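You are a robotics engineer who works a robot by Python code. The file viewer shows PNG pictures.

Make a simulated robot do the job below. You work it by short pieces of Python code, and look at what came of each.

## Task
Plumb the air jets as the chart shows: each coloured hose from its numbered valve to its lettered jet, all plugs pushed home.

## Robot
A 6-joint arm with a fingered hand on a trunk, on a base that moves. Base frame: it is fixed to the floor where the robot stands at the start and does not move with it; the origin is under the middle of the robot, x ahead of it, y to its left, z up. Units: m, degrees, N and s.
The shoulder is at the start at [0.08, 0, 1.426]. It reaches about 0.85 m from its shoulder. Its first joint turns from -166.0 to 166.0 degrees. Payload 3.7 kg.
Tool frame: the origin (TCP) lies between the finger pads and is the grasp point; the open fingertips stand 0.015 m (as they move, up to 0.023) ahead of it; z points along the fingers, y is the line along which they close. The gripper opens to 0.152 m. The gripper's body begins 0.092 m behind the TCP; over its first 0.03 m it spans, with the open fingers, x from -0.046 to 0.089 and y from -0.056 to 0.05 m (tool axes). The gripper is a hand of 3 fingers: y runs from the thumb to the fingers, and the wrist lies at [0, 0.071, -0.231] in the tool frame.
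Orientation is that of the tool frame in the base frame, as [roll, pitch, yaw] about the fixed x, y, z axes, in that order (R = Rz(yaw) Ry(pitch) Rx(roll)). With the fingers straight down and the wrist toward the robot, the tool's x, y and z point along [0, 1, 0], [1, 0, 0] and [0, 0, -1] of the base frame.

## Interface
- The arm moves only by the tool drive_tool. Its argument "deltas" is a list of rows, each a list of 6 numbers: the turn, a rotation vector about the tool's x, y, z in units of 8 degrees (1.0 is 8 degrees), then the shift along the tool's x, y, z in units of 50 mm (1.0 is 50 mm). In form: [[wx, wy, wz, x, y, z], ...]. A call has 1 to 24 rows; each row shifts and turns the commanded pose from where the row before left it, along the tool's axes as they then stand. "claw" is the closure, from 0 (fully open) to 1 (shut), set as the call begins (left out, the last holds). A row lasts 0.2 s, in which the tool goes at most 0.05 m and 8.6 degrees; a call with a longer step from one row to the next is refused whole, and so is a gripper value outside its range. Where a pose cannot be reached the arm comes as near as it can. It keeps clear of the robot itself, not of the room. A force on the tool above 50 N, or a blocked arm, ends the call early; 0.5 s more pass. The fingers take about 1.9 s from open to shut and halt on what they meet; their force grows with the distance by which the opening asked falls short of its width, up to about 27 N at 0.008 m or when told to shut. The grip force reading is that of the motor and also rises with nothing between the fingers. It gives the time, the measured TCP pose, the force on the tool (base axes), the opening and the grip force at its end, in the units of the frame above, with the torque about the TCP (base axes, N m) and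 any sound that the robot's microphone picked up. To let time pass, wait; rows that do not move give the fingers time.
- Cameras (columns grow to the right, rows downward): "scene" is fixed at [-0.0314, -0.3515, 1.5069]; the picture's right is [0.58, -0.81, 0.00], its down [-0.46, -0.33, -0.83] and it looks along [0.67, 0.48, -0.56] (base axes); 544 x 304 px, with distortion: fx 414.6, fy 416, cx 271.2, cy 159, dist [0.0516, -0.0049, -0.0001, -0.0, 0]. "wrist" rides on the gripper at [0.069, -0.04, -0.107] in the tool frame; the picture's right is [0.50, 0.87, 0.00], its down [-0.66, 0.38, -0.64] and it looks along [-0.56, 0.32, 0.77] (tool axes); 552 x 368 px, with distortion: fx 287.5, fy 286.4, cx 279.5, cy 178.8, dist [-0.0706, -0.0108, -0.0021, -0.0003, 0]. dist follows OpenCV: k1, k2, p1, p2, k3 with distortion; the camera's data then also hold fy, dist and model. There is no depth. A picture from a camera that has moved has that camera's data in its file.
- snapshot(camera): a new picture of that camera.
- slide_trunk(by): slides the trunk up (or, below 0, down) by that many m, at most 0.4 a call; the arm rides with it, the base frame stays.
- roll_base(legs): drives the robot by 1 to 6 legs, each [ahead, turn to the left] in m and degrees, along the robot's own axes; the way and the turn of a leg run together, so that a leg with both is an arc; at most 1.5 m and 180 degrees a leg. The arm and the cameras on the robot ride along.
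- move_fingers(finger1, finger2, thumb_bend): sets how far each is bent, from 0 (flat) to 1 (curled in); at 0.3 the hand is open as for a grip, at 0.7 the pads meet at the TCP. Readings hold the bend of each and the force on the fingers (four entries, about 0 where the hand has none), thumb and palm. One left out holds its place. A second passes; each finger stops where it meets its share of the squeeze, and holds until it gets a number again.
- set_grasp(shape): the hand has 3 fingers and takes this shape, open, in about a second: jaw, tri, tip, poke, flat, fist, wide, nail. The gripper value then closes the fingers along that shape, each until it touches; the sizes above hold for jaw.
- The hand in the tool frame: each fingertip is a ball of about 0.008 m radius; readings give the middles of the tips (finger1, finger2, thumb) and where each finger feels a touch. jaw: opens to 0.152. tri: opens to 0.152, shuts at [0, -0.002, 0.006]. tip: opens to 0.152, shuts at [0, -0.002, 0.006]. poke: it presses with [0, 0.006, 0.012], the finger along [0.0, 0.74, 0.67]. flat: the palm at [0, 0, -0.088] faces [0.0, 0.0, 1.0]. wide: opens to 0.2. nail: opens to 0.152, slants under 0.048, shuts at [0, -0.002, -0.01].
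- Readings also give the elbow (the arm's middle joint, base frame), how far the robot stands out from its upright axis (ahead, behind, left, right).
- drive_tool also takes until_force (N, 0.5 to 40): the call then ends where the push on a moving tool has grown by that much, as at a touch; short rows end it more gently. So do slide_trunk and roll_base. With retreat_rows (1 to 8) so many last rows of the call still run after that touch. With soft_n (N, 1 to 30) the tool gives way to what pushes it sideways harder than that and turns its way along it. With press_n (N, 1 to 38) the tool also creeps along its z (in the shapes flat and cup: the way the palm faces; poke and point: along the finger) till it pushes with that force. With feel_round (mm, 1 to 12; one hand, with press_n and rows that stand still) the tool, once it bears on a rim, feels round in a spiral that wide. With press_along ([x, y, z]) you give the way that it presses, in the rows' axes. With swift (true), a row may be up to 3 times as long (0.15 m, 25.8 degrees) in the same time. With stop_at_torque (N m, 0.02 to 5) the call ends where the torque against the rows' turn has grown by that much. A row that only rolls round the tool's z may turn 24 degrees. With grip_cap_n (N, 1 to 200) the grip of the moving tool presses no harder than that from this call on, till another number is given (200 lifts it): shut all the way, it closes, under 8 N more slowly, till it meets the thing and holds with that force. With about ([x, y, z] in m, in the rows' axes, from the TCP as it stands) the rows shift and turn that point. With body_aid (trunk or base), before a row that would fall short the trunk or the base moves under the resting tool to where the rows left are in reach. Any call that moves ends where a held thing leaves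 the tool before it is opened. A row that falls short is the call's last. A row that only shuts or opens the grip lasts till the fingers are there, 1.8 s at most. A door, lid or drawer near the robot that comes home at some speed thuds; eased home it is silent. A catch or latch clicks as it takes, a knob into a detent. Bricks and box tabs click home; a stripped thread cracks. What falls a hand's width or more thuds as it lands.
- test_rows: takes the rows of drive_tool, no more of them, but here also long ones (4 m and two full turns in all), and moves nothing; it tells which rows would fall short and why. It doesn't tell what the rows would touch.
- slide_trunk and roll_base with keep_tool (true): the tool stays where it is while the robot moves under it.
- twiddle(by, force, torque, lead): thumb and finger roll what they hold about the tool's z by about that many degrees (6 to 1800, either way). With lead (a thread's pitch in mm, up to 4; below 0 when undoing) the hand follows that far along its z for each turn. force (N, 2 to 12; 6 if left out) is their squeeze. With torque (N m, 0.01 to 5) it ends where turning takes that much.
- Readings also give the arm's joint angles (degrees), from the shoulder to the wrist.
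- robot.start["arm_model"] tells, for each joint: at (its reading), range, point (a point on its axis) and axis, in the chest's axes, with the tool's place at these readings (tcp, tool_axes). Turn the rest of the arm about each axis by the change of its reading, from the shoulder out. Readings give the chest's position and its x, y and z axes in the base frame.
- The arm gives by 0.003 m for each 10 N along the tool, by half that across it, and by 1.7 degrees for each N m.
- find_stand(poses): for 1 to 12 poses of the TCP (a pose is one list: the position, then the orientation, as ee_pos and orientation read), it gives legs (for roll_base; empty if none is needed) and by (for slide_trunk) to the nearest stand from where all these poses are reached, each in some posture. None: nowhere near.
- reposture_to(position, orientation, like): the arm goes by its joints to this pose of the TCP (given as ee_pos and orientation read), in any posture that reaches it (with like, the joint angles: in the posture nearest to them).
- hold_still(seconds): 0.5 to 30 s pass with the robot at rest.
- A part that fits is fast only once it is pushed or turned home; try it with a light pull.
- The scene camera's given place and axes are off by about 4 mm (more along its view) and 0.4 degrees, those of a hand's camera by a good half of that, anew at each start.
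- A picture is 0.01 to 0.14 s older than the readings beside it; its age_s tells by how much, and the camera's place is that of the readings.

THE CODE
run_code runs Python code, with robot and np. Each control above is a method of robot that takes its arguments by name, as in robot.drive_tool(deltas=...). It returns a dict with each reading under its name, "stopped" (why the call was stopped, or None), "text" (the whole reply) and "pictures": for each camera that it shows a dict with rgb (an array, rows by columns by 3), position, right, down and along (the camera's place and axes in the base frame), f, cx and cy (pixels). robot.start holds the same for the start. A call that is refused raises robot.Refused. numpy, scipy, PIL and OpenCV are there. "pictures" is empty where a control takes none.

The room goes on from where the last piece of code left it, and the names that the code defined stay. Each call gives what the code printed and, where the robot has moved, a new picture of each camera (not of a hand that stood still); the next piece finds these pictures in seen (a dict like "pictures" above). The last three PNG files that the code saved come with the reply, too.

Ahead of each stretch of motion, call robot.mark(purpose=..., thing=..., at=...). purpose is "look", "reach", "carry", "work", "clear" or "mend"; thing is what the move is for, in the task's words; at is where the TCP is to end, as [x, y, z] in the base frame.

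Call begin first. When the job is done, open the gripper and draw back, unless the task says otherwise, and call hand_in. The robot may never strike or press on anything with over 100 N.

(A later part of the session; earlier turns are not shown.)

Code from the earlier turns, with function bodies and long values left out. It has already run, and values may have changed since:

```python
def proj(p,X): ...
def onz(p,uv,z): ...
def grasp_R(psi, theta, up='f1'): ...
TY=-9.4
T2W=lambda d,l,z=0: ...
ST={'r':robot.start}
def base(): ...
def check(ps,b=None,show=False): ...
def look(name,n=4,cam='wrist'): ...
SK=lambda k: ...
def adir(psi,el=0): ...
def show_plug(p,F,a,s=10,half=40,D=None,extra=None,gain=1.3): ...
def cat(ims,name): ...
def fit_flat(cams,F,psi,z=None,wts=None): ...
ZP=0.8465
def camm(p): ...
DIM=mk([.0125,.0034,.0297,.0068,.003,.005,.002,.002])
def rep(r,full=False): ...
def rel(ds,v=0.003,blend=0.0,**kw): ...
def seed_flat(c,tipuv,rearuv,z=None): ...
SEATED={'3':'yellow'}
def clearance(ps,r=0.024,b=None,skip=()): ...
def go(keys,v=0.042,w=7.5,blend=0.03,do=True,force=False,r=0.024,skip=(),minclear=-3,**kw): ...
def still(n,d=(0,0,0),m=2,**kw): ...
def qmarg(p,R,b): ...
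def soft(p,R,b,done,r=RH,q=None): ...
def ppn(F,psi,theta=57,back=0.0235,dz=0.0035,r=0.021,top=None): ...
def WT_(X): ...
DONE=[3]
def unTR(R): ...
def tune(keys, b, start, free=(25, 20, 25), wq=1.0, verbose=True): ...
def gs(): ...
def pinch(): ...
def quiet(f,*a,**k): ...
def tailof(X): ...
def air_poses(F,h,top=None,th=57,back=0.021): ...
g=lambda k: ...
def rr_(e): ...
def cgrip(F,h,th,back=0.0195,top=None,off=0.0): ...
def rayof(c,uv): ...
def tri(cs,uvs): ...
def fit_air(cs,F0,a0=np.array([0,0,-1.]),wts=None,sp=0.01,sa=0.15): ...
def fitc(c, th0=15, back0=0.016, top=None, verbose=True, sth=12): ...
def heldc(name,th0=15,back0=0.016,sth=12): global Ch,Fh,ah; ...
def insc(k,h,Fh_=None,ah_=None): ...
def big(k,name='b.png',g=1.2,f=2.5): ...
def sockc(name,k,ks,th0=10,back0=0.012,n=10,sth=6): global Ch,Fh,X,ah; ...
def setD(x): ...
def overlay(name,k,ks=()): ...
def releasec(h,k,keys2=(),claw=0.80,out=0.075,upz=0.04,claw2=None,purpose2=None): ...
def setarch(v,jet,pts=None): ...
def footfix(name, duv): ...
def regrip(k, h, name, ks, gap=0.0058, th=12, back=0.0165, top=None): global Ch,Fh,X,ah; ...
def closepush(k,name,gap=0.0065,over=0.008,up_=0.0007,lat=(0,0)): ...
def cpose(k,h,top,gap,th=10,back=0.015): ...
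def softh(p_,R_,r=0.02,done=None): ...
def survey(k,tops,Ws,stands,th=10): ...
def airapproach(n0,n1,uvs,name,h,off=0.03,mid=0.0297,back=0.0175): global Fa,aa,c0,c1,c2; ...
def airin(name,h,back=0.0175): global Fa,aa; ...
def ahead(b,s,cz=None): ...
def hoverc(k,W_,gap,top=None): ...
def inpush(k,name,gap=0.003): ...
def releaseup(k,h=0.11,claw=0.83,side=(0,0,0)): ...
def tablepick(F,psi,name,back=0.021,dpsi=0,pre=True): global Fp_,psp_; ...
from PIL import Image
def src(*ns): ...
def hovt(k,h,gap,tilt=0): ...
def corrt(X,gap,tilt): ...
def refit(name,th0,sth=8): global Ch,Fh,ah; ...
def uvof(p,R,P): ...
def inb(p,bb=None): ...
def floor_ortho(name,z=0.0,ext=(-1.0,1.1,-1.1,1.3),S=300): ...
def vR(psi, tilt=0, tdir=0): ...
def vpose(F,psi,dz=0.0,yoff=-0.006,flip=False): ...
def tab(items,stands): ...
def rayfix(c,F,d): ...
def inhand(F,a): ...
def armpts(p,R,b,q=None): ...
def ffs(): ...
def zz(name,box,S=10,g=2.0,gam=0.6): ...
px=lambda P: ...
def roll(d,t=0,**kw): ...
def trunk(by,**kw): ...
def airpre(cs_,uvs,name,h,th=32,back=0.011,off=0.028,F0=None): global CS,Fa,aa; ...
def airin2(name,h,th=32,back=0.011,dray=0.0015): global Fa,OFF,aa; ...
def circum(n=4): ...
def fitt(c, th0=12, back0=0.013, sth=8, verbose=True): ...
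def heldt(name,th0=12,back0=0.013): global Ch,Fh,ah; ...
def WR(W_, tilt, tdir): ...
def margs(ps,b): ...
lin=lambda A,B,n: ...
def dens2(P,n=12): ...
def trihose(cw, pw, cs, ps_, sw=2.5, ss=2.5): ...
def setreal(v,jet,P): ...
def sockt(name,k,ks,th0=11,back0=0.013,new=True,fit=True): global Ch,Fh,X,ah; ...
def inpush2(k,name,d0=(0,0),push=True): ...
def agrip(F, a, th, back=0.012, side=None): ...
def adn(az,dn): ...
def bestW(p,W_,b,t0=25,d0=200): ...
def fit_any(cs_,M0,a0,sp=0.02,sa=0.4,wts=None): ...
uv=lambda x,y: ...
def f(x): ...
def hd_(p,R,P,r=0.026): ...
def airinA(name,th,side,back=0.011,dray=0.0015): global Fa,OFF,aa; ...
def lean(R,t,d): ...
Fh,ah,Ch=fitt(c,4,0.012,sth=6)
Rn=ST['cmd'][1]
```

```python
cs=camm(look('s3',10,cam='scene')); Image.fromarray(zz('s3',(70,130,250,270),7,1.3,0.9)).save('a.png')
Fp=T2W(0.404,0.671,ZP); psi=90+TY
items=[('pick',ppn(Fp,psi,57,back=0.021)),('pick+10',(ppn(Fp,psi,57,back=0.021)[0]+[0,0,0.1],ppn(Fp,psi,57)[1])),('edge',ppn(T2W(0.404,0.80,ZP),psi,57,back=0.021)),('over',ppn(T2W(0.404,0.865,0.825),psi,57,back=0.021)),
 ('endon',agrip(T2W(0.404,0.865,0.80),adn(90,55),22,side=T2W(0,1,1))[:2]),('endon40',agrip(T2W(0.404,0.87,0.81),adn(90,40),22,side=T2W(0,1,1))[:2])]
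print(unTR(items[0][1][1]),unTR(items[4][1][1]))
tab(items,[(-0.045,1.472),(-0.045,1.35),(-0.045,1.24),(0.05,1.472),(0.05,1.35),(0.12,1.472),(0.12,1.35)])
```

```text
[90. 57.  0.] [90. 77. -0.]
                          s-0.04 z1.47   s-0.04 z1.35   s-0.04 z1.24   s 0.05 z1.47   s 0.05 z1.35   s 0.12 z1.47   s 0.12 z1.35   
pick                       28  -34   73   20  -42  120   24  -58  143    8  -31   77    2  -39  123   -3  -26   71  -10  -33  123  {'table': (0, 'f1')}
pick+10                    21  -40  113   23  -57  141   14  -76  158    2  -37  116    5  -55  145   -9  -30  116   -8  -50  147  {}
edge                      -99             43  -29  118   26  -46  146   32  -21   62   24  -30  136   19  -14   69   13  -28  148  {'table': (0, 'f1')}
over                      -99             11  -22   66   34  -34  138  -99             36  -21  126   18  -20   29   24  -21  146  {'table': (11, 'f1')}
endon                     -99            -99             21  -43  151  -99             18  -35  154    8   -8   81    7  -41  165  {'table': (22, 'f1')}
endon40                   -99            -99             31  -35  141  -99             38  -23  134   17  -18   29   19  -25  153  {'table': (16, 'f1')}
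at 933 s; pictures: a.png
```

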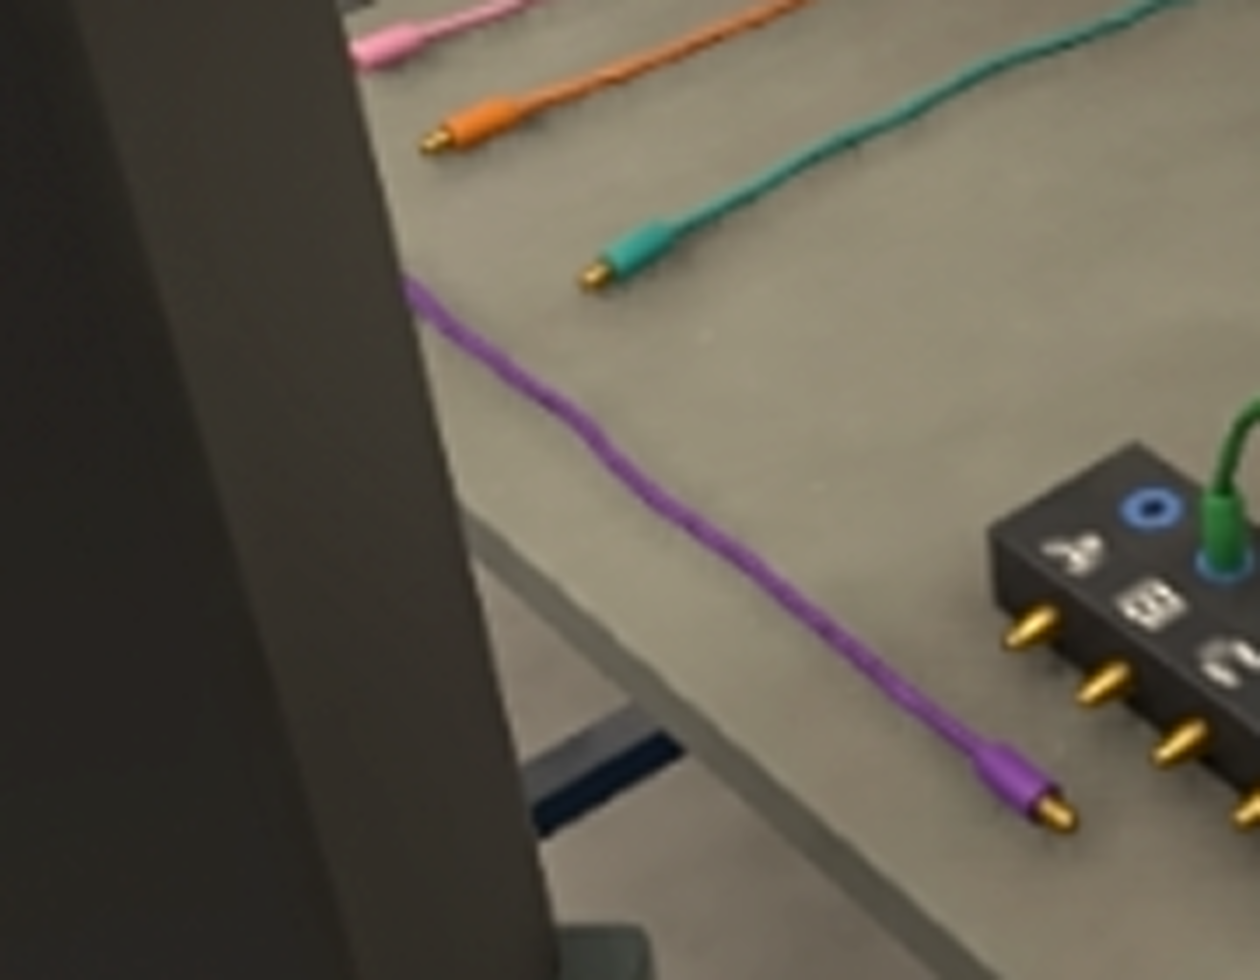

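```python
b0=base()
for ds,cz in ((0,1.24),(0,1.27),(0,1.29),(0.03,1.28),(0.03,1.31),(0.06,1.32)):
    b=ahead(b0,ds,cz); o=[]
    for n,(p,R) in items:
        m,q=qmarg(p,R,b); o.append('%s %d'%(n,m)+('' if q is None else str(np.round(WT_(armpts(p,R,b,q)[1]),2).tolist())))
    print(ds,cz,o)
print(np.round(WT_(np.array([b0[0],b0[1],0])),3))
```

```text
0 1.24 ['pick 22[0.26, 0.28, 0.9]', 'pick+10 13[0.29, 0.33, 0.92]', 'edge 24[0.3, 0.37, 0.93]', 'over 31[0.31, 0.43, 0.97]', 'endon 19[0.32, 0.49, 1.03]', 'endon40 28[0.31, 0.44, 0.98]']
0 1.27 ['pick 20[0.26, 0.27, 0.93]', 'pick+10 17[0.28, 0.31, 0.94]', 'edge 29[0.29, 0.37, 0.96]', 'over 39[0.31, 0.43, 1.0]', 'endon 23[0.32, 0.49, 1.06]', 'endon40 35[0.31, 0.45, 1.01]']
0 1.29 ['pick 19[0.25, 0.27, 0.95]', 'pick+10 20[0.28, 0.3, 0.96]', 'edge 33[0.29, 0.37, 0.98]', 'over 45[0.31, 0.43, 1.02]', 'endon 19[0.32, 0.5, 1.09]', 'endon40 38[0.31, 0.45, 1.04]']
0.03 1.28 ['pick 14[0.26, 0.27, 0.94]', 'pick+10 16[0.28, 0.3, 0.94]', 'edge 27[0.3, 0.37, 0.96]', 'over 34[0.31, 0.42, 0.99]', 'endon 18[0.32, 0.49, 1.04]', 'endon40 30[0.32, 0.44, 1.0]']
0.03 1.31 ['pick 12[0.25, 0.26, 0.97]', 'pick+10 19[0.27, 0.29, 0.97]', 'edge 33[0.3, 0.36, 0.99]', 'over 44[0.31, 0.43, 1.02]', 'endon 23[0.33, 0.49, 1.07]', 'endon40 39[0.32, 0.45, 1.03]']
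0.06 1.32 ['pick 7[0.26, 0.26, 0.98]', 'pick+10 12[0.28, 0.28, 0.98]', 'edge 28[0.31, 0.36, 0.99]', 'over 40[0.32, 0.42, 1.01]', 'endon 18[0.33, 0.49, 1.06]', 'endon40 33[0.32, 0.44, 1.02]']
[0.173 0.178 0.   ]
at 933 s; pictures: none, as the robot has not moved
```

```python
pp=ppn(Fp,psi,57,back=0.021); print(unTR(ST['cmd'][1]))
keys=tune([((0.76,0.115,1.10),35,72,100),((0.67,0.32,1.16),25,45,170),((0.55,0.53,1.15),55,42,265),(pp[0]+[0,0,0.25],pp[1])],b0,ST['cmd'])
ps=go(keys,r=0.026,do=False,blend=0.08,w=8.3); print([int(qmarg(p,R,b0)[0]) for p,R in ps]); print([round(soft(p,R,b0,DONE,0.026)[0]*1e3) for p,R in ps]); check(ps,show=True)
```

```text
[ 47.6  85.1 107.7]
(0.76, 0.115, 1.1) [ 35.  72. 100.] 27
(0.67, 0.32, 1.16) [ 33.  14. 171.] 16
(0.55, 0.53, 1.15) [ 49.  39. 269.] 16
rows 36 margin 13 maxstep 10 minJ6 61 end [ -9.   5. 119.  40. -61. 146.] | every row is in reach | {}
[44, 40, 34, 28, 26, 25, 25, 24, 23, 22, 21, 21, 20, 19, 17, 16, 15, 14, 13, 13, 12, 12, 12, 12, 13, 14, 15, 16, 17, 17, 18, 19, 20, 22, 23, 23, 23]
[-6, -14, -35, -64, -78, -72, -61, -55, -55, -56, -34, -23, -32, -37, -43, -62, -86, -100, -100, -100, -100, -100, -100, -100, -100, -100, -100, -100, -100, -100, -100, -100, -100, -100, -100, -100, -100]
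[[  55.   33.   64.  -28.  -70. -125.]
 [  55.   33.   71.  -26.  -74. -126.]
 [  56.   32.   80.  -23.  -80. -127.]
 [  56.   31.   89.  -21.  -86. -126.]
 [  57.   29.   97.  -19.  -88. -121.]
 [  57.   26.  102.  -16.  -89. -114.]
 [  58.   23.  107.  -13.  -90. -108.]
 [  58.   20.  111.  -10.  -91. -100.]
 [  58.   17.  115.   -7.  -91.  -93.]
 [  57.   14.  118.   -4.  -92.  -85.]
 [  57.   11.  121.   -1.  -93.  -77.]
 [  56.    9.  123.    2.  -94.  -69.]
 [  54.    6.  126.    5.  -95.  -60.]
 [  53.    4.  127.    9.  -96.  -52.]
 [  51.    2.  129.   12.  -97.  -43.]
 [  49.    1.  131.   15.  -98.  -35.]
 [  47.   -1.  132.   19.  -98.  -26.]
 [  44.   -2.  133.   22.  -98.  -17.]
 [  42.   -3.  133.   26.  -98.   -8.]
 [  39.   -4.  134.   29.  -98.    0.]
 [  37.   -4.  134.   33.  -98.    9.]
 [  34.   -4.  134.   37.  -98.   18.]
 [  32.   -3.  134.   40.  -98.   27.]
 [  29.   -2.  134.   44.  -98.   36.]
 [  27.   -1.  133.   47.  -99.   45.]
 [  25.    1.  132.   51.  -99.   54.]
 [  24.    2.  131.   54.  -99.   63.]
 [  22.    4.  129.   58.  -99.   71.]
 [  17.    4.  129.   56.  -94.   81.]
 [  12.    4.  129.   54.  -90.   90.]
 [   8.    4.  129.   51.  -85.  100.]
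 [   4.    4.  128.   49.  -80.  109.]
 [   1.    4.  126.   47.  -76.  117.]
 [  -2.    4.  124.   45.  -72.  126.]
 [  -5.    4.  122.   42.  -67.  135.]
 [  -8.    5.  120.   40.  -63.  143.]
 [  -9.    5.  119.   40.  -61.  146.]]
at 933 s; pictures: scene, wrist
```

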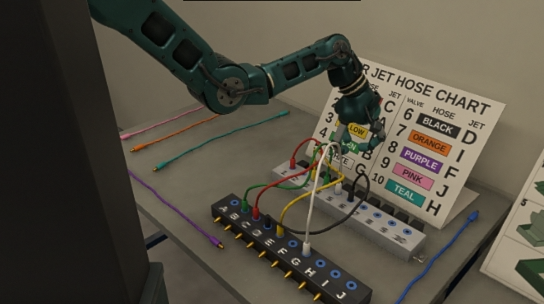

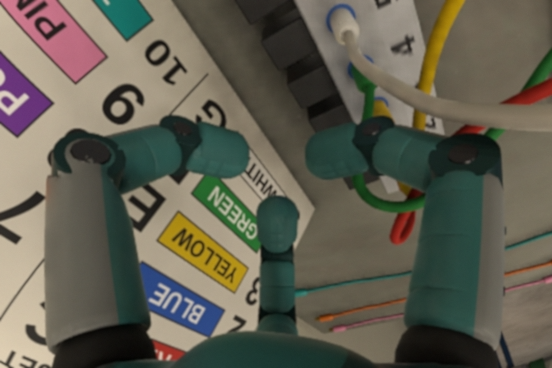

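```python
robot.mark(purpose='reach',thing='purple hose',at=[float(x) for x in pp[0]])
go(keys,r=0.026,blend=0.08,w=8.3,claw=0.83)
trunk(1.285-base()[3]); gs()
c=camm(look('p0',8)); big('p0','a.png'); print(proj(c,Fp)*2.5); look('s4',8,cam='scene'); Image.fromarray(zz('s4',(200,100,440,290),5,1.2,0.9)).save('b.png')
```

```text
rows 36 margin 13 maxstep 10 minJ6 61 end [ -9.   5. 119.  40. -61. 146.] | every row is in reach | {}
t 937.6 pos [0.6913, 0.2602, 1.1573] ori [102.5, -14.5, 108.3] F [0.4, 0.3, -0.2] ff [0.0, 0.0, 0.0, 0.0] chz 1.4721 stop  []
t 941.6 pos [0.5072, 0.5868, 1.0977] ori [-147.3, 0.0, -9.3] F [0.7, -0.1, -1.0] ff [0.0, 0.1, 0.0, 0.0] chz 1.4721 stop  []
t 944.4 pos [0.5055, 0.5863, 0.9104] ori [-147.2, -0.1, -9.2] F [0.1, -0.4, -0.3] ff [0.0, 0.0, 0.0, 0.0] chz 1.2877 stop  []
[0.0, 0.0, 0.0] [[17.8, 9.9, -10.2], [-17.4, 9.8, -10.6], [-0.4, -20.5, -8.6]] []
[778.5239 317.4159]
at 944 s; pictures: scene, wrist, a.png, b.png
```

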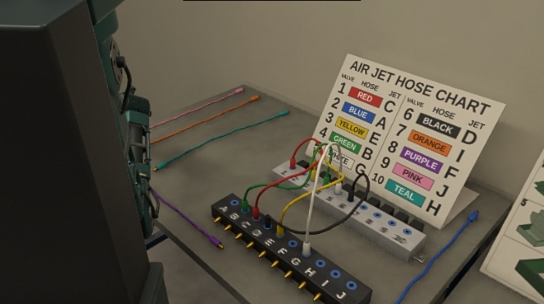

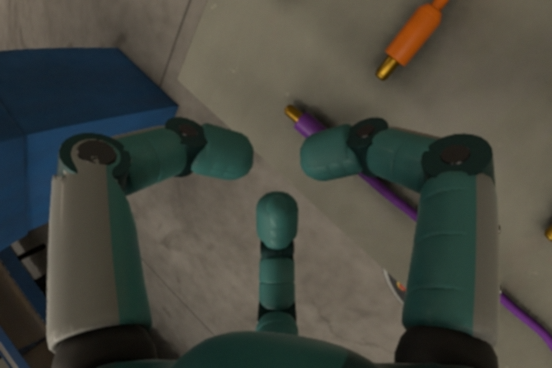

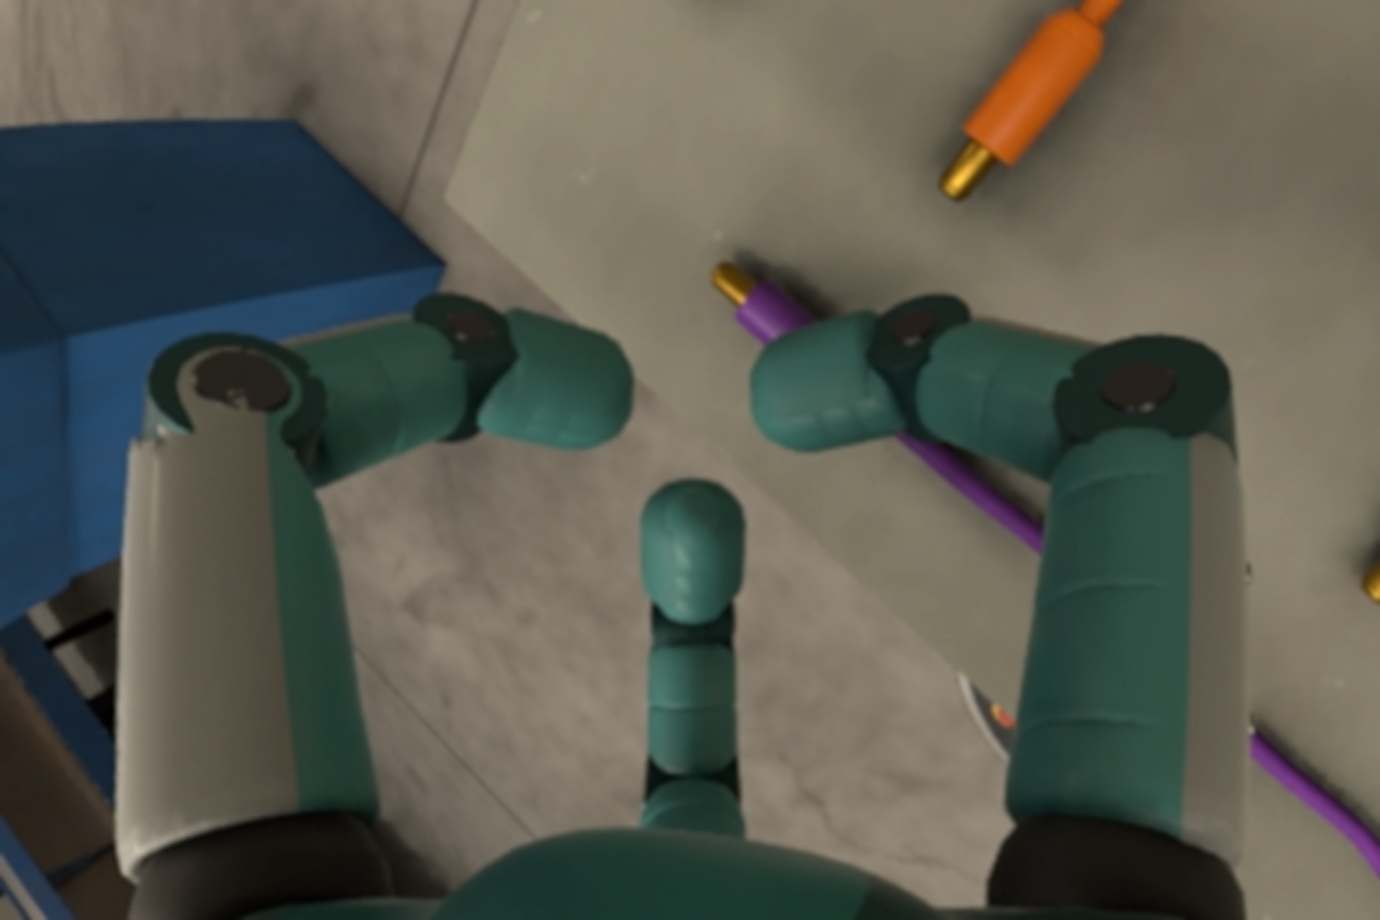

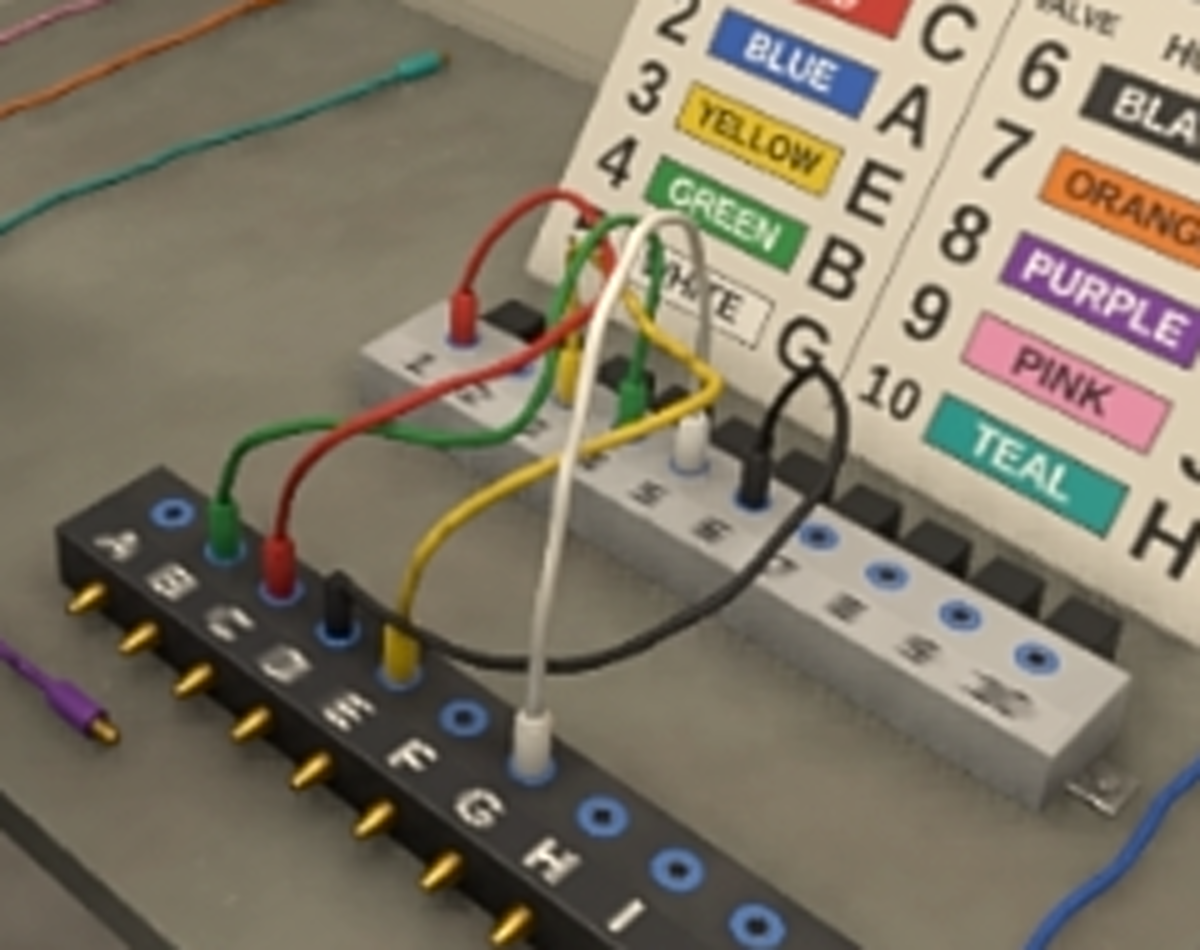

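```python
print('corner',np.round(WT_(onz(c,uv(447,200),0.8395)),3),'edge',np.round(WT_(onz(c,uv(518,2),0.8395)),3))
for u_ in (uv(445,265),uv(295,120)): print([np.round(WT_(onz(c,u_,z)),2).tolist() for z in (0.0,0.4)])
Fq,psq,sc=fit_flat([c],onz(c,uv(752,298),ZP),90+TY); print(np.round(WT_(Fq),4),psq-TY,sc)
print('hose',[np.round(WT_(onz(c,u_,0.842)),3).tolist() for u_ in (uv(910,440),uv(1035,540),uv(1260,745),uv(1375,860))])
Fo,pso,sc=seed_flat(c,uv(948,195),uv(1085,15)); print('orange',np.round(WT_(Fo),4),pso-TY,sc)
cat([show_plug(c,Fq,adir(psq),s=6,half=40),show_plug(c,Fo,adir(pso),s=6,half=40)],'a.png'); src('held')
```

```text
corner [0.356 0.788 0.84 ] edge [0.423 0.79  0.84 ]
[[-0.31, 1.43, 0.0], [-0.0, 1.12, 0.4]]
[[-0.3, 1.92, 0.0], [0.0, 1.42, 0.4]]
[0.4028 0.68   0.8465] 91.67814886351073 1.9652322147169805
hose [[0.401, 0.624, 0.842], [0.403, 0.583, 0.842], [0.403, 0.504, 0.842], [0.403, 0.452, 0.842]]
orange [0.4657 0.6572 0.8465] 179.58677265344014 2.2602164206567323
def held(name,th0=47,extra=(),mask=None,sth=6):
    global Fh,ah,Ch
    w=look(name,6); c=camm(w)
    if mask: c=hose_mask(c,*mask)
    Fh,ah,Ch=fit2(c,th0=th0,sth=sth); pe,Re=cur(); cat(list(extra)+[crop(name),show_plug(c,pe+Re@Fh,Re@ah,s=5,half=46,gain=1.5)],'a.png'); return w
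at 944 s; pictures: a.png
```

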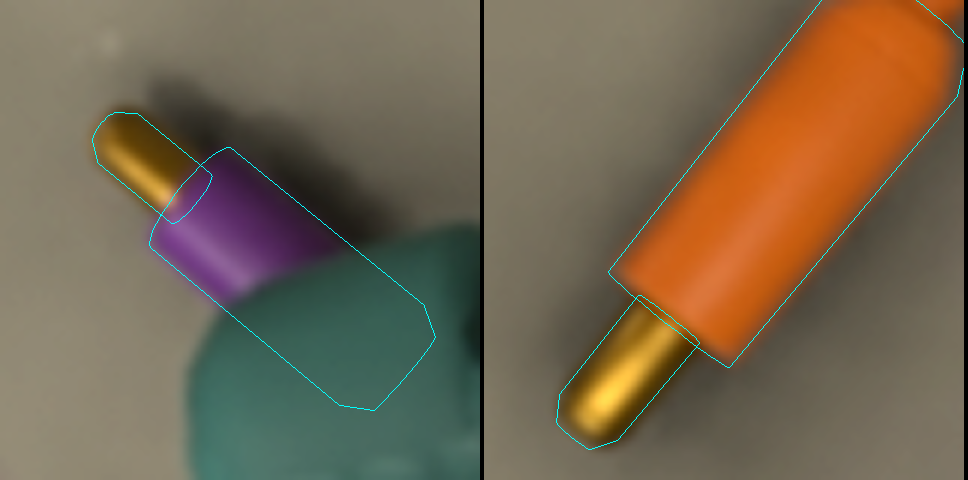

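```python
OB=np.vstack([Fo+adir(pso)*t for t in np.linspace(-0.06,0.013,12)]+[T2W(0.468+t,0.732,ZP) for t in np.linspace(-0.013,0.06,12)])
p,R=ppn(Fq,psq,57,back=0.021); print(hd_(p,R,OB,0.021), [hd_(p+T2W(0,l,0.02),R,OB,0.0135) for l in (0,0.02,0.04,0.08,0.1)])
if hd_(p,R,OB,0.021)[0]>9:
    tablepick(Fq,psq,'p1'); print(ffs())
```

```text
(8, 'f1') [(22, 'f1'), (22, 'f1'), (28, 'f1'), (23, 'f1'), (24, 'f1')]
at 944 s; pictures: none, as the robot has not moved
```

```python
dp=-8; p,R=ppn(Fq-adir(psq)*0.021+adir(psq+dp)*0.021,psq+dp,57,back=0.021); print(hd_(p,R,OB,0.021),qmarg(p,R,base()))
tablepick(Fq,psq,'p1',dpsi=dp); print(ffs())
```

```text
(13, 'f1') (np.float64(19.400001182908657), array([-13.7136,   0.8598, 108.838 ,  35.3528, -44.113 , 145.2767]))
rows 2 margin 21 maxstep 9 minJ6 46 end [-14.   1. 111.  34. -46. 148.] | every row is in reach | {'table': (13, 'f1')}
t 945.2 pos [0.5098, 0.5934, 0.8599] ori [-146.7, 0.1, -15.9] F [0.1, 0.0, 0.6] ff [0.1, 0.0, 0.0, 0.0] chz 1.2878 stop  []
hover [0.4033 0.6789 0.8465] 91.7 1.95
rows 7 margin 25 maxstep 1 minJ6 43 end [-14.   1. 107.  36. -43. 144.] | every row is in reach | {'table': (-8, 'f1')}
t 946.9 pos [0.5102, 0.5966, 0.8478] ori [-146.7, 0.1, -15.9] F [-0.7, 0.6, 0.8] ff [0.3, 0.2, 0.1, 0.0] chz 1.2877 stop stopped in row 6: the force on the tool changed by as much a []
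down [0.4038 0.6806 0.8465] 89.3 1.59 corr [-1.1 -0.7  0. ]
t 947.4 pos [0.5092, 0.5976, 0.8482] ori [-146.7, 0.1, -15.9] F [0.2, -0.7, 0.0] ff [0.2, 0.0, 0.0, 0.0] chz 1.2878 stop  []
t 949.6 pos [0.5079, 0.5976, 0.8471] ori [-146.7, 0.1, -15.9] F [1.0, -0.8, 2.6] ff [11.4, 9.8, 1.8, 0.0] chz 1.2878 stop  ['mean force: [0.5, -0.03, 2.35]']
[11.4, 9.8, 1.8] [[13.7, 8.0, -9.5], [-11.8, 7.1, -8.9], [-0.4, -9.7, -13.2]] [[6.8, 8.4, -5.5], [-5.5, 8.1, -3.5], [1.1, -4.4, -5.6]]
back 19.3 theta 54.3 ntilt -1.9 seat -0.3 -0.4 sc 1.77 tip [ -0.7 -17.6  14.6]
[11.4, 9.8, 1.8]
at 950 s; pictures: scene, wrist, a.png
```

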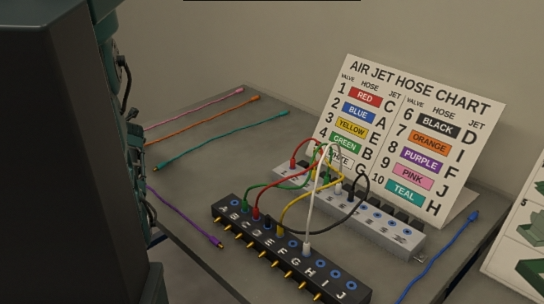

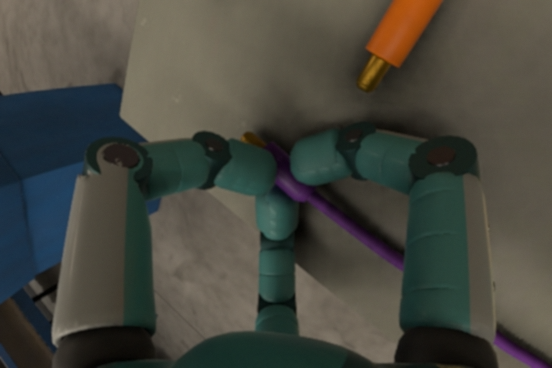

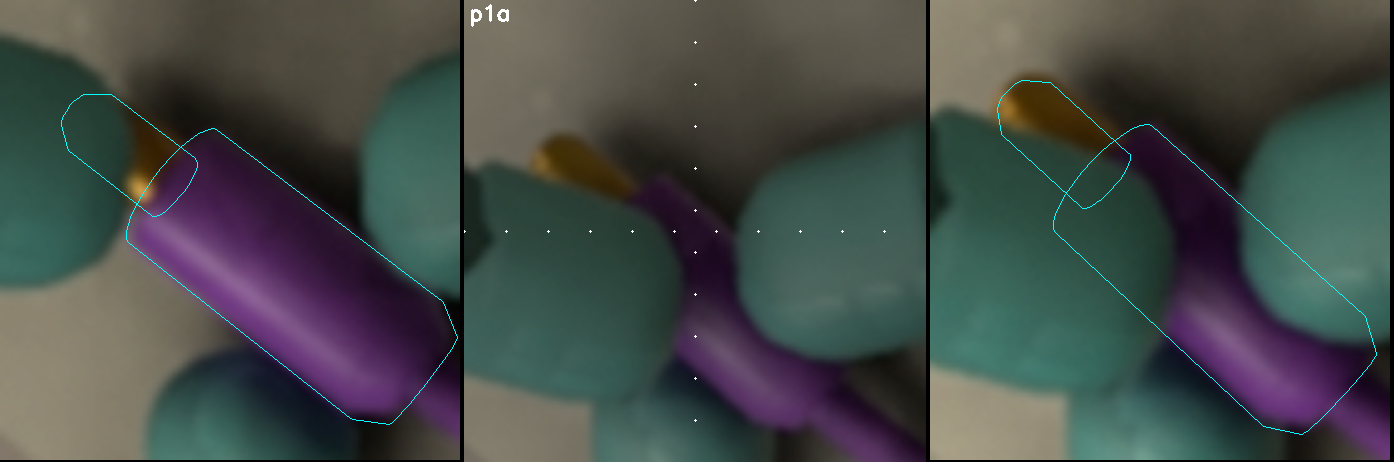

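```python
p,R=ST['cmd']; Rr_=grasp_R(90+TY,62,'th'); pe_=T2W(0.403,0.892,0.835)-Rr_@Fh
k=[(p+[0,0,0.022],R),(p+T2W(0,0.13,0.022),grasp_R(87+TY,58,'th')),(pe_,Rr_)]
ps=go(k,r=0.0135,do=False,blend=0.015,v=0.03); print([int(qmarg(p_,R_,base())[0]) for p_,R_ in ps],[hd_(p_,R_,OB,0.0135)[0] for p_,R_ in ps])
robot.mark(purpose='carry',thing='purple hose end to the table edge',at=[float(x) for x in pe_])
rel([(0,0,0.006)],v=0.003,claw=1.0,grip_cap_n=14); gs()
go(k,r=0.0135,blend=0.015,v=0.03); gs()
c=camm(look('p2',8)); big('p2','a.png')
```

```text
rows 10 margin 21 maxstep 13 minJ6 28 end [-25.  41.  47.  43. -28. 133.] | every row is in reach | {'table': (16, 'f1')}
[19, 19, 21, 21, 21, 21, 22, 24, 28, 35, 34] [16, 22, 25, 32, 27, 26, 33, 45, 64, 85, 92]
t 950.7 pos [0.5084, 0.5968, 0.853] ori [-146.7, 0.2, -15.8] F [-0.4, -0.2, -0.4] ff [13.8, 14.1, 3.7, 0.0] chz 1.2878 stop  []
[13.8, 14.1, 3.7] [[13.7, 8.0, -9.5], [-11.8, 7.1, -8.9], [0.0, -8.4, -15.2]] [[7.1, 9.0, -4.7], [-4.7, 8.0, -3.0], [2.8, -0.2, -7.9]]
rows 9 margin 21 maxstep 14 minJ6 28 end [-25.  41.  47.  43. -28. 133.] | every row is in reach | {'table': (19, 'f1')}
t 953.0 pos [0.5447, 0.8035, 0.8382] ori [-151.7, 0.2, -9.6] F [-0.4, 0.6, -0.2] ff [13.3, 14.7, 4.7, 0.0] chz 1.2878 stop  []
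[13.3, 14.7, 4.7] [[13.2, 8.1, -10.9], [-11.8, 7.1, -8.9], [0.1, -8.3, -13.7]] [[8.2, 9.0, -7.6], [-5.5, 8.1, -3.2], [2.5, -2.3, -6.9]]
at 953 s; pictures: scene, wrist, a.png
```

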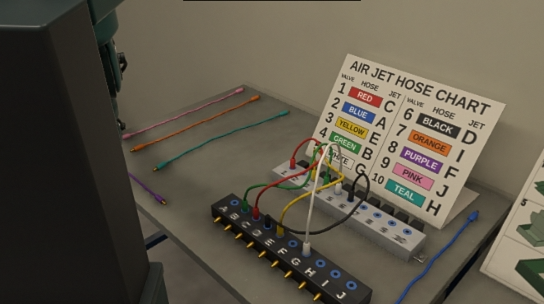

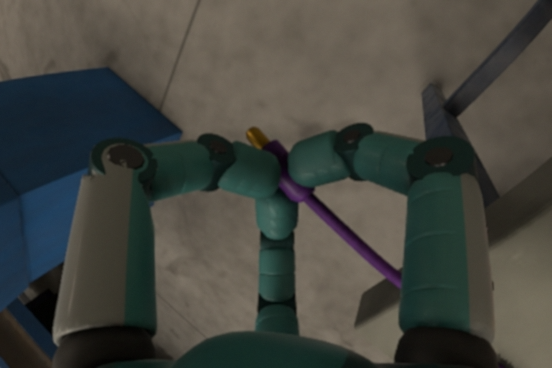

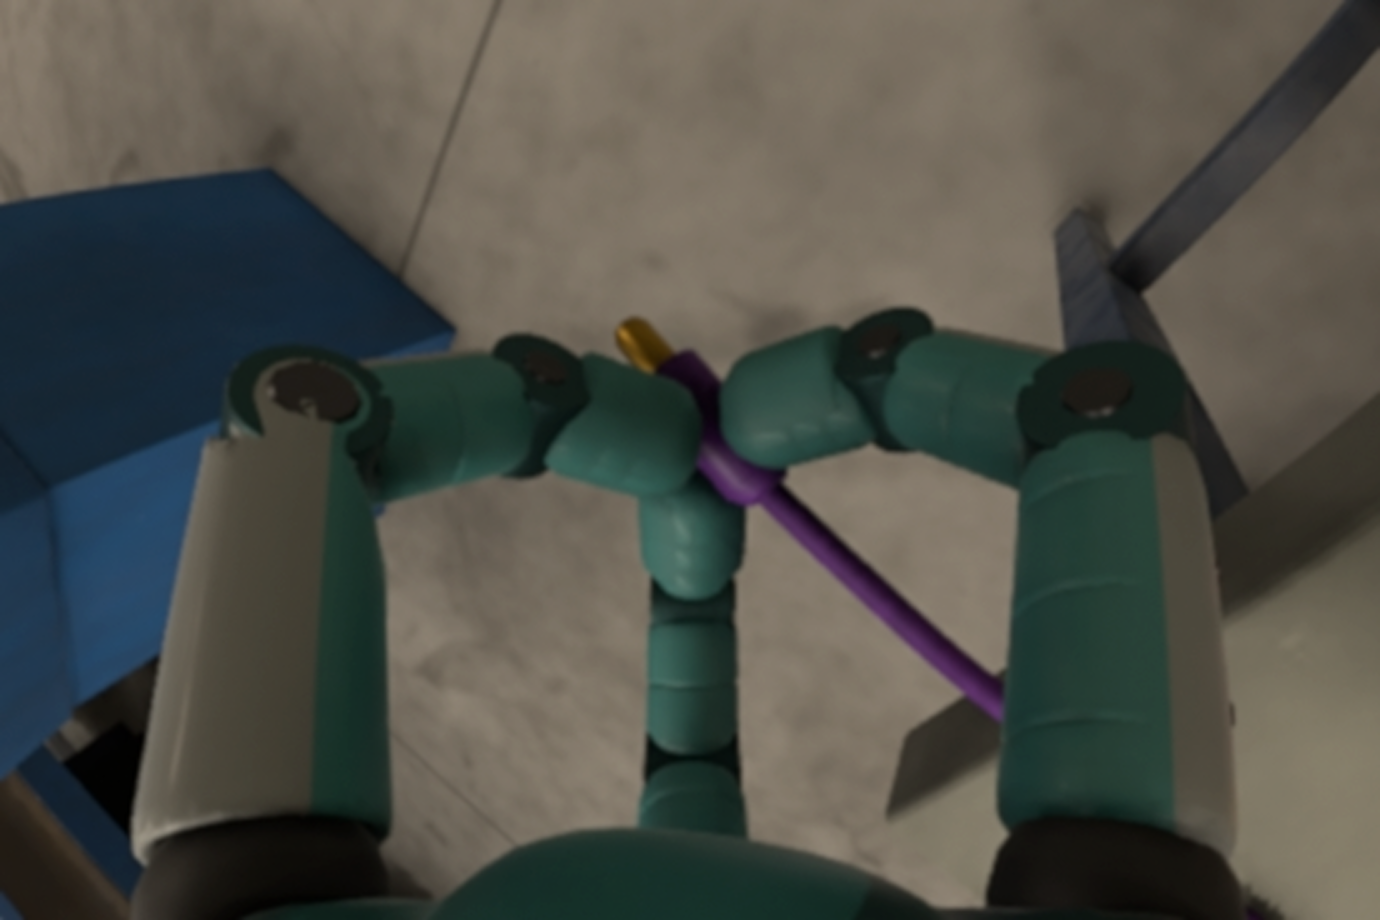

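```python
robot.mark(purpose='reach',thing='purple plug, end-on',at=[float(x) for x in T2W(0.403,0.875,0.815)])
still(5,claw=0.77); rep(robot.hold_still(seconds=1.0))
c0=camm(look('p3',8)); big('p3','a.png')
```

```text
t 955.1 pos [0.5429, 0.8047, 0.839] ori [-151.7, 0.1, -9.6] F [0.7, -1.0, 0.4] ff [0.1, 0.0, 0.1, 0.1] chz 1.2878 stop  ['mean force: [-0.05, -0.04, -0.32]']
t 956.1 pos [0.5429, 0.8046, 0.839] ori [-151.7, 0.1, -9.6] F [-0.6, -0.3, 0.0] ff [0.1, 0.0, 0.0, 0.0] chz 1.2878 stop  ['mean force: [0.22, 0.03, 0.12]']
at 956 s; pictures: scene, wrist, a.png
```

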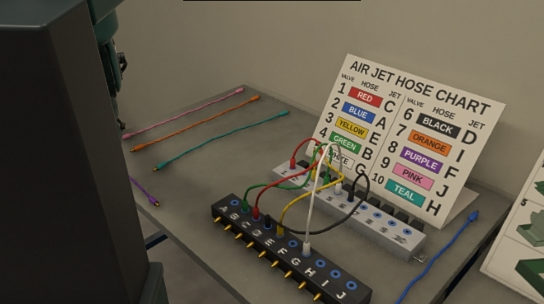

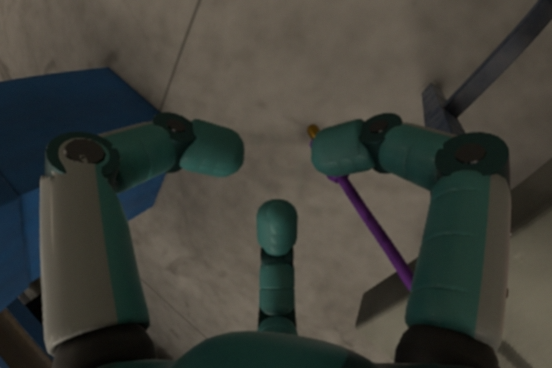

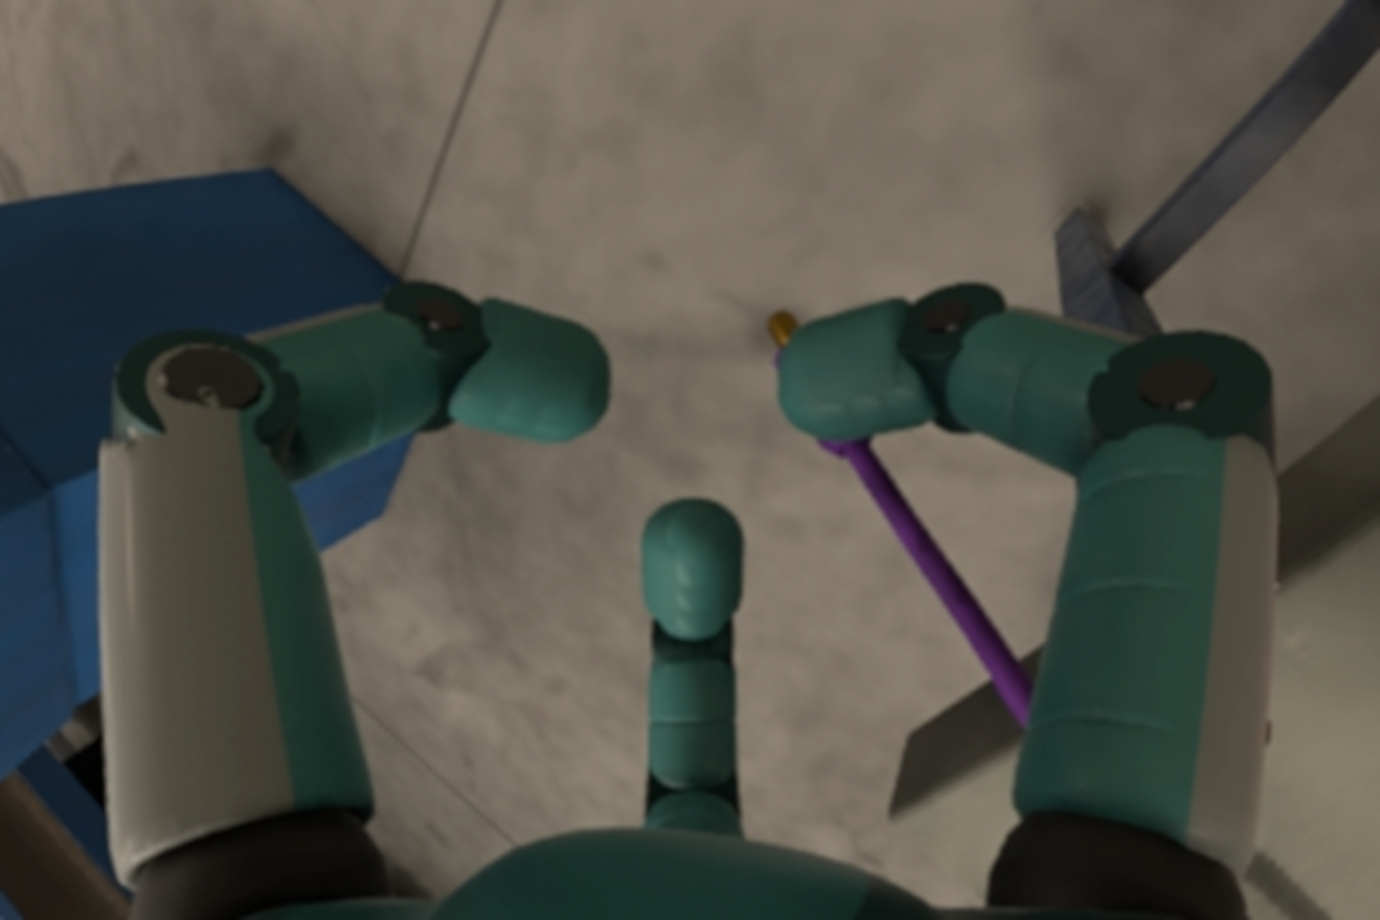

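```python
def ondepth(c,u,d):
    o,r=rayof(c,u); n=T2W(1,0,0); return o+r*(d-o@n)/(r@n)
for d in (0.395,0.403):
    Tt=ondepth(c0,uv(779,314),d); Jt=ondepth(c0,uv(851,445),d); H_=ondepth(c0,uv(1020,710),d); print(d,np.round(WT_(Tt),3),np.round(WT_(Jt),3),np.round(WT_(H_),3),round(np.linalg.norm(Tt-Jt),4))
aa=(Tt-Jt)/np.linalg.norm(Tt-Jt); Fa=Tt-aa*DIM['lb']; print(np.degrees(np.arcsin(-aa[2])))
SIDE=T2W(0,1,1)
for th in (15,20,26):
    pk=agrip(Fa,aa,th,0.011,SIDE); print(th,np.round(WT_(pk[0]),3),unTR(pk[1]),qmarg(pk[0],pk[1],base()),clearance([pk[:2]],0.027))
cs=camm(look('s5',6,cam='scene')); Image.fromarray(zz('s5',(110,150,210,230),9,1.3,0.9)).save('a.png')
```

```text
0.395 [0.395 0.891 0.747] [0.395 0.852 0.785] [0.395 0.793 0.83 ] 0.055
0.403 [0.403 0.889 0.767] [0.403 0.853 0.802] [0.403 0.801 0.842] 0.0497
44.03142193254177
15 [0.403 0.873 0.78 ] [90. 59. -0.] (np.float64(14.768533604847391), array([-24.3718,  43.3315,  26.7685,  89.0513, -19.4035,  84.0295])) {'table': (9, 'palm')}
20 [0.403 0.873 0.78 ] [90. 64.  0.] (np.float64(8.573878323426058), array([-24.9437,  47.9097,  20.5739,  78.3822, -18.597 ,  93.8102])) {'table': (18, 'palm')}
26 [0.403 0.873 0.78 ] [90. 70. -0.] (-99, None) {'table': (26, 'f1')}
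at 956 s; pictures: a.png
```

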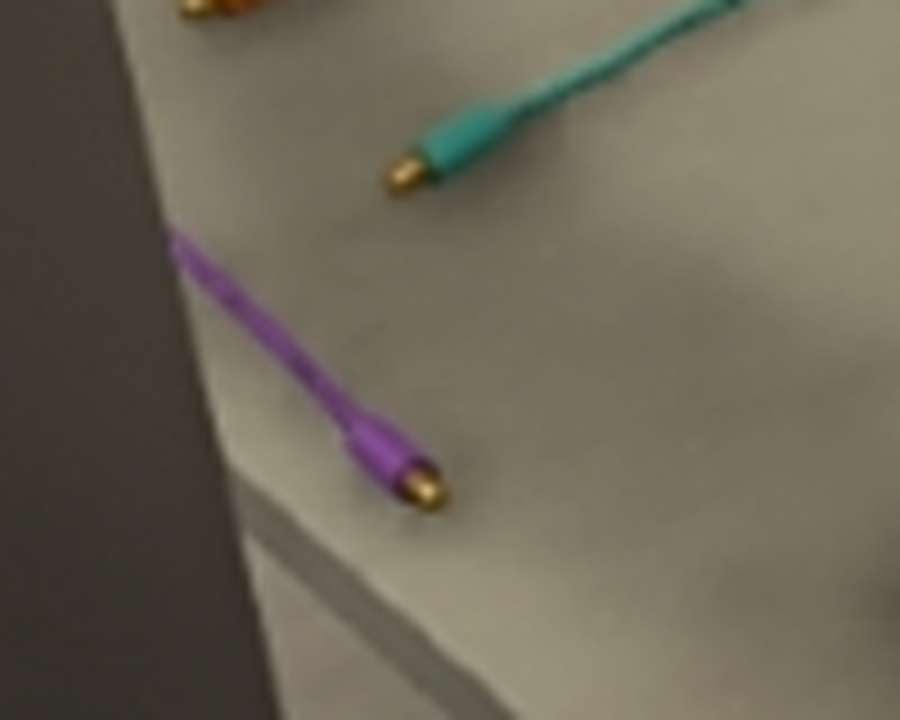

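```python
trunk(-0.027); c1=camm(look('p4',8)); big('p4','a.png',g=1.5)
```

```text
t 957.1 pos [0.5438, 0.803, 0.8114] ori [-151.7, 0.1, -9.5] F [-0.4, 0.0, 0.3] ff [0.0, 0.0, 0.1, 0.1] chz 1.2626 stop  []
at 957 s; pictures: scene, wrist, a.png
```

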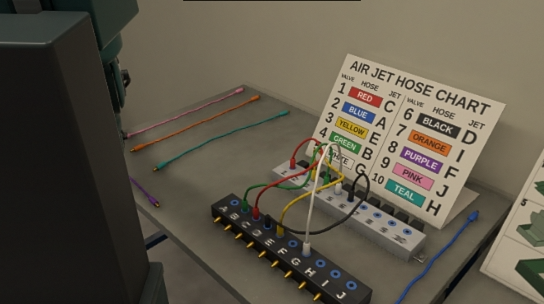

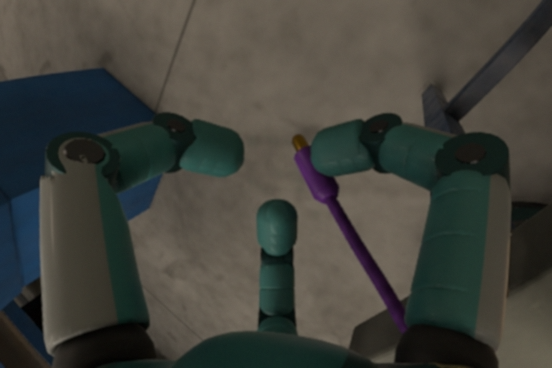

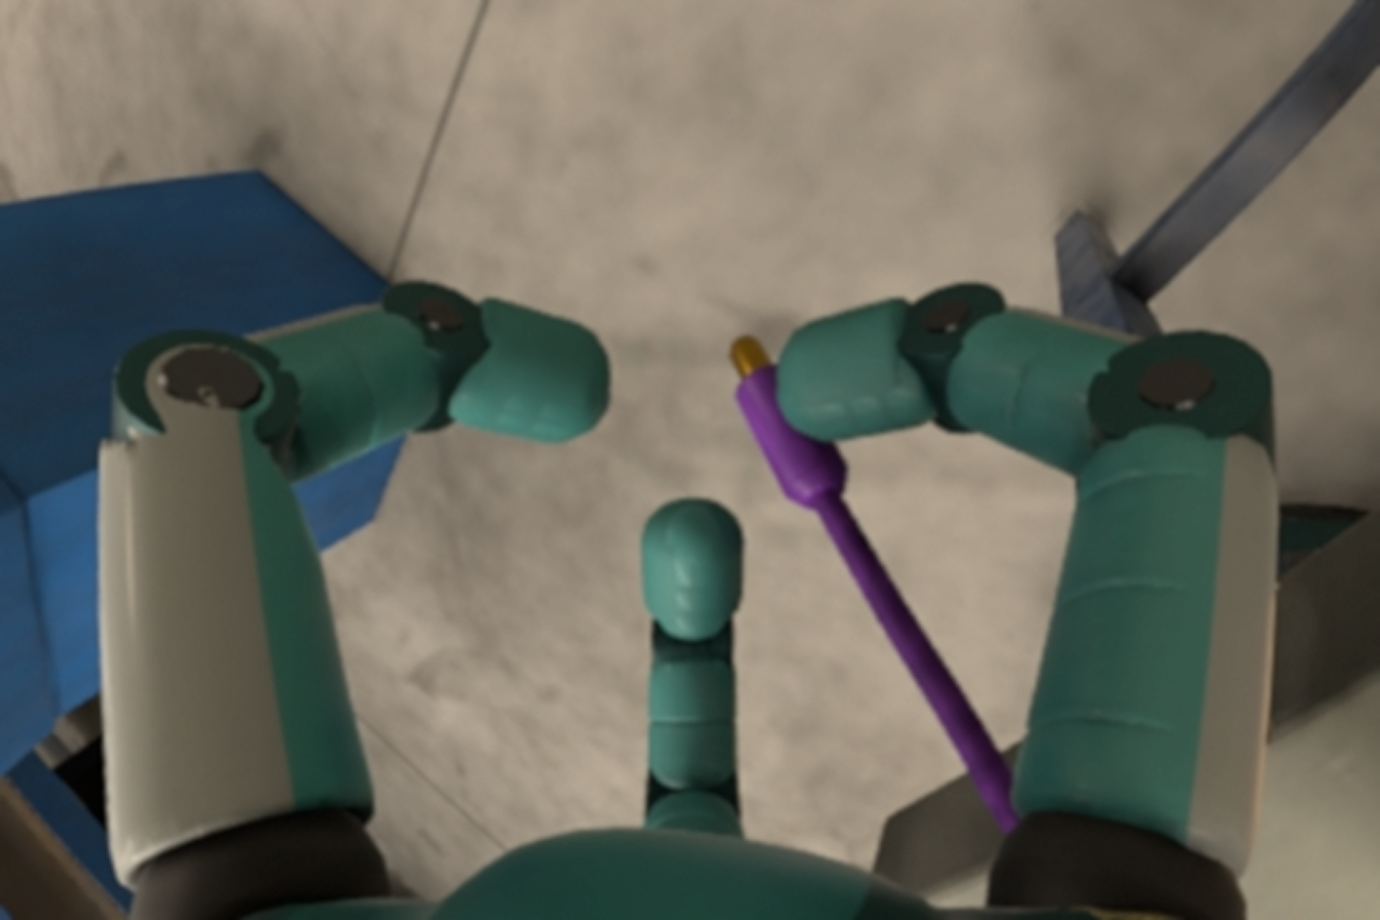

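```python
Tt=tri([c0,c1],[uv(779,314),uv(743,340)]); Jt=tri([c0,c1],[uv(851,445),uv(820,490)]); print(np.round(WT_(Tt),4),np.round(WT_(Jt),4),np.linalg.norm(Tt-Jt))
a0=(Tt-Jt)/np.linalg.norm(Tt-Jt); F1,a1=fit_any([c1],(Tt+Jt)/2-a0*0.006,a0,sp=0.008,sa=0.2)
F2,a2=fit_any([c0,c1],F1-a1*0.015,a1,sp=0.008,sa=0.2,wts=[0.5,1]); cat([show_plug(c1,F1,a1,s=5,half=50,gain=1.6),show_plug(c1,F2,a2,s=5,half=50,gain=1.6),show_plug(c0,F2,a2,s=5,half=50,gain=1.6)],'a.png')
for th in (15,20,26):
    pk=agrip(F2,a2,th,0.011,SIDE); print(th,np.round(WT_(pk[0]),3),unTR(pk[1]),qmarg(pk[0],pk[1],base()),clearance([pk[:2]],0.027))
```

```text
[0.3945 0.891  0.7463] [0.3892 0.8503 0.7736] 0.04928173431707391
F [0.3921 0.8794 0.7545] az 80 dn 32 sc [np.float64(1.84)]
F [0.3924 0.8795 0.7553] az 80 dn 32 sc [np.float64(1.68), np.float64(1.84)]
15 [0.391 0.873 0.758] [77.5 47.  -8.8] (np.float64(25.164457629026742), array([-28.4966,  33.046 ,  38.3969, 138.8355, -14.6005,  32.9362])) {'table': (-34, 'palm')}
20 [0.391 0.872 0.758] [76.2 52.  -9.8] (np.float64(28.774389654315513), array([-28.9675,  33.9741,  40.7744, 108.1718,  -8.8662,  63.6242])) {'table': (-24, 'palm')}
26 [0.391 0.872 0.757] [ 74.3  57.9 -11.3] (np.float64(28.796479423361994), array([-29.5258,  36.3363,  40.7965,  51.7228,  -8.9466, 119.9664])) {'table': (-12, 'palm')}
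at 957 s; pictures: a.png
```

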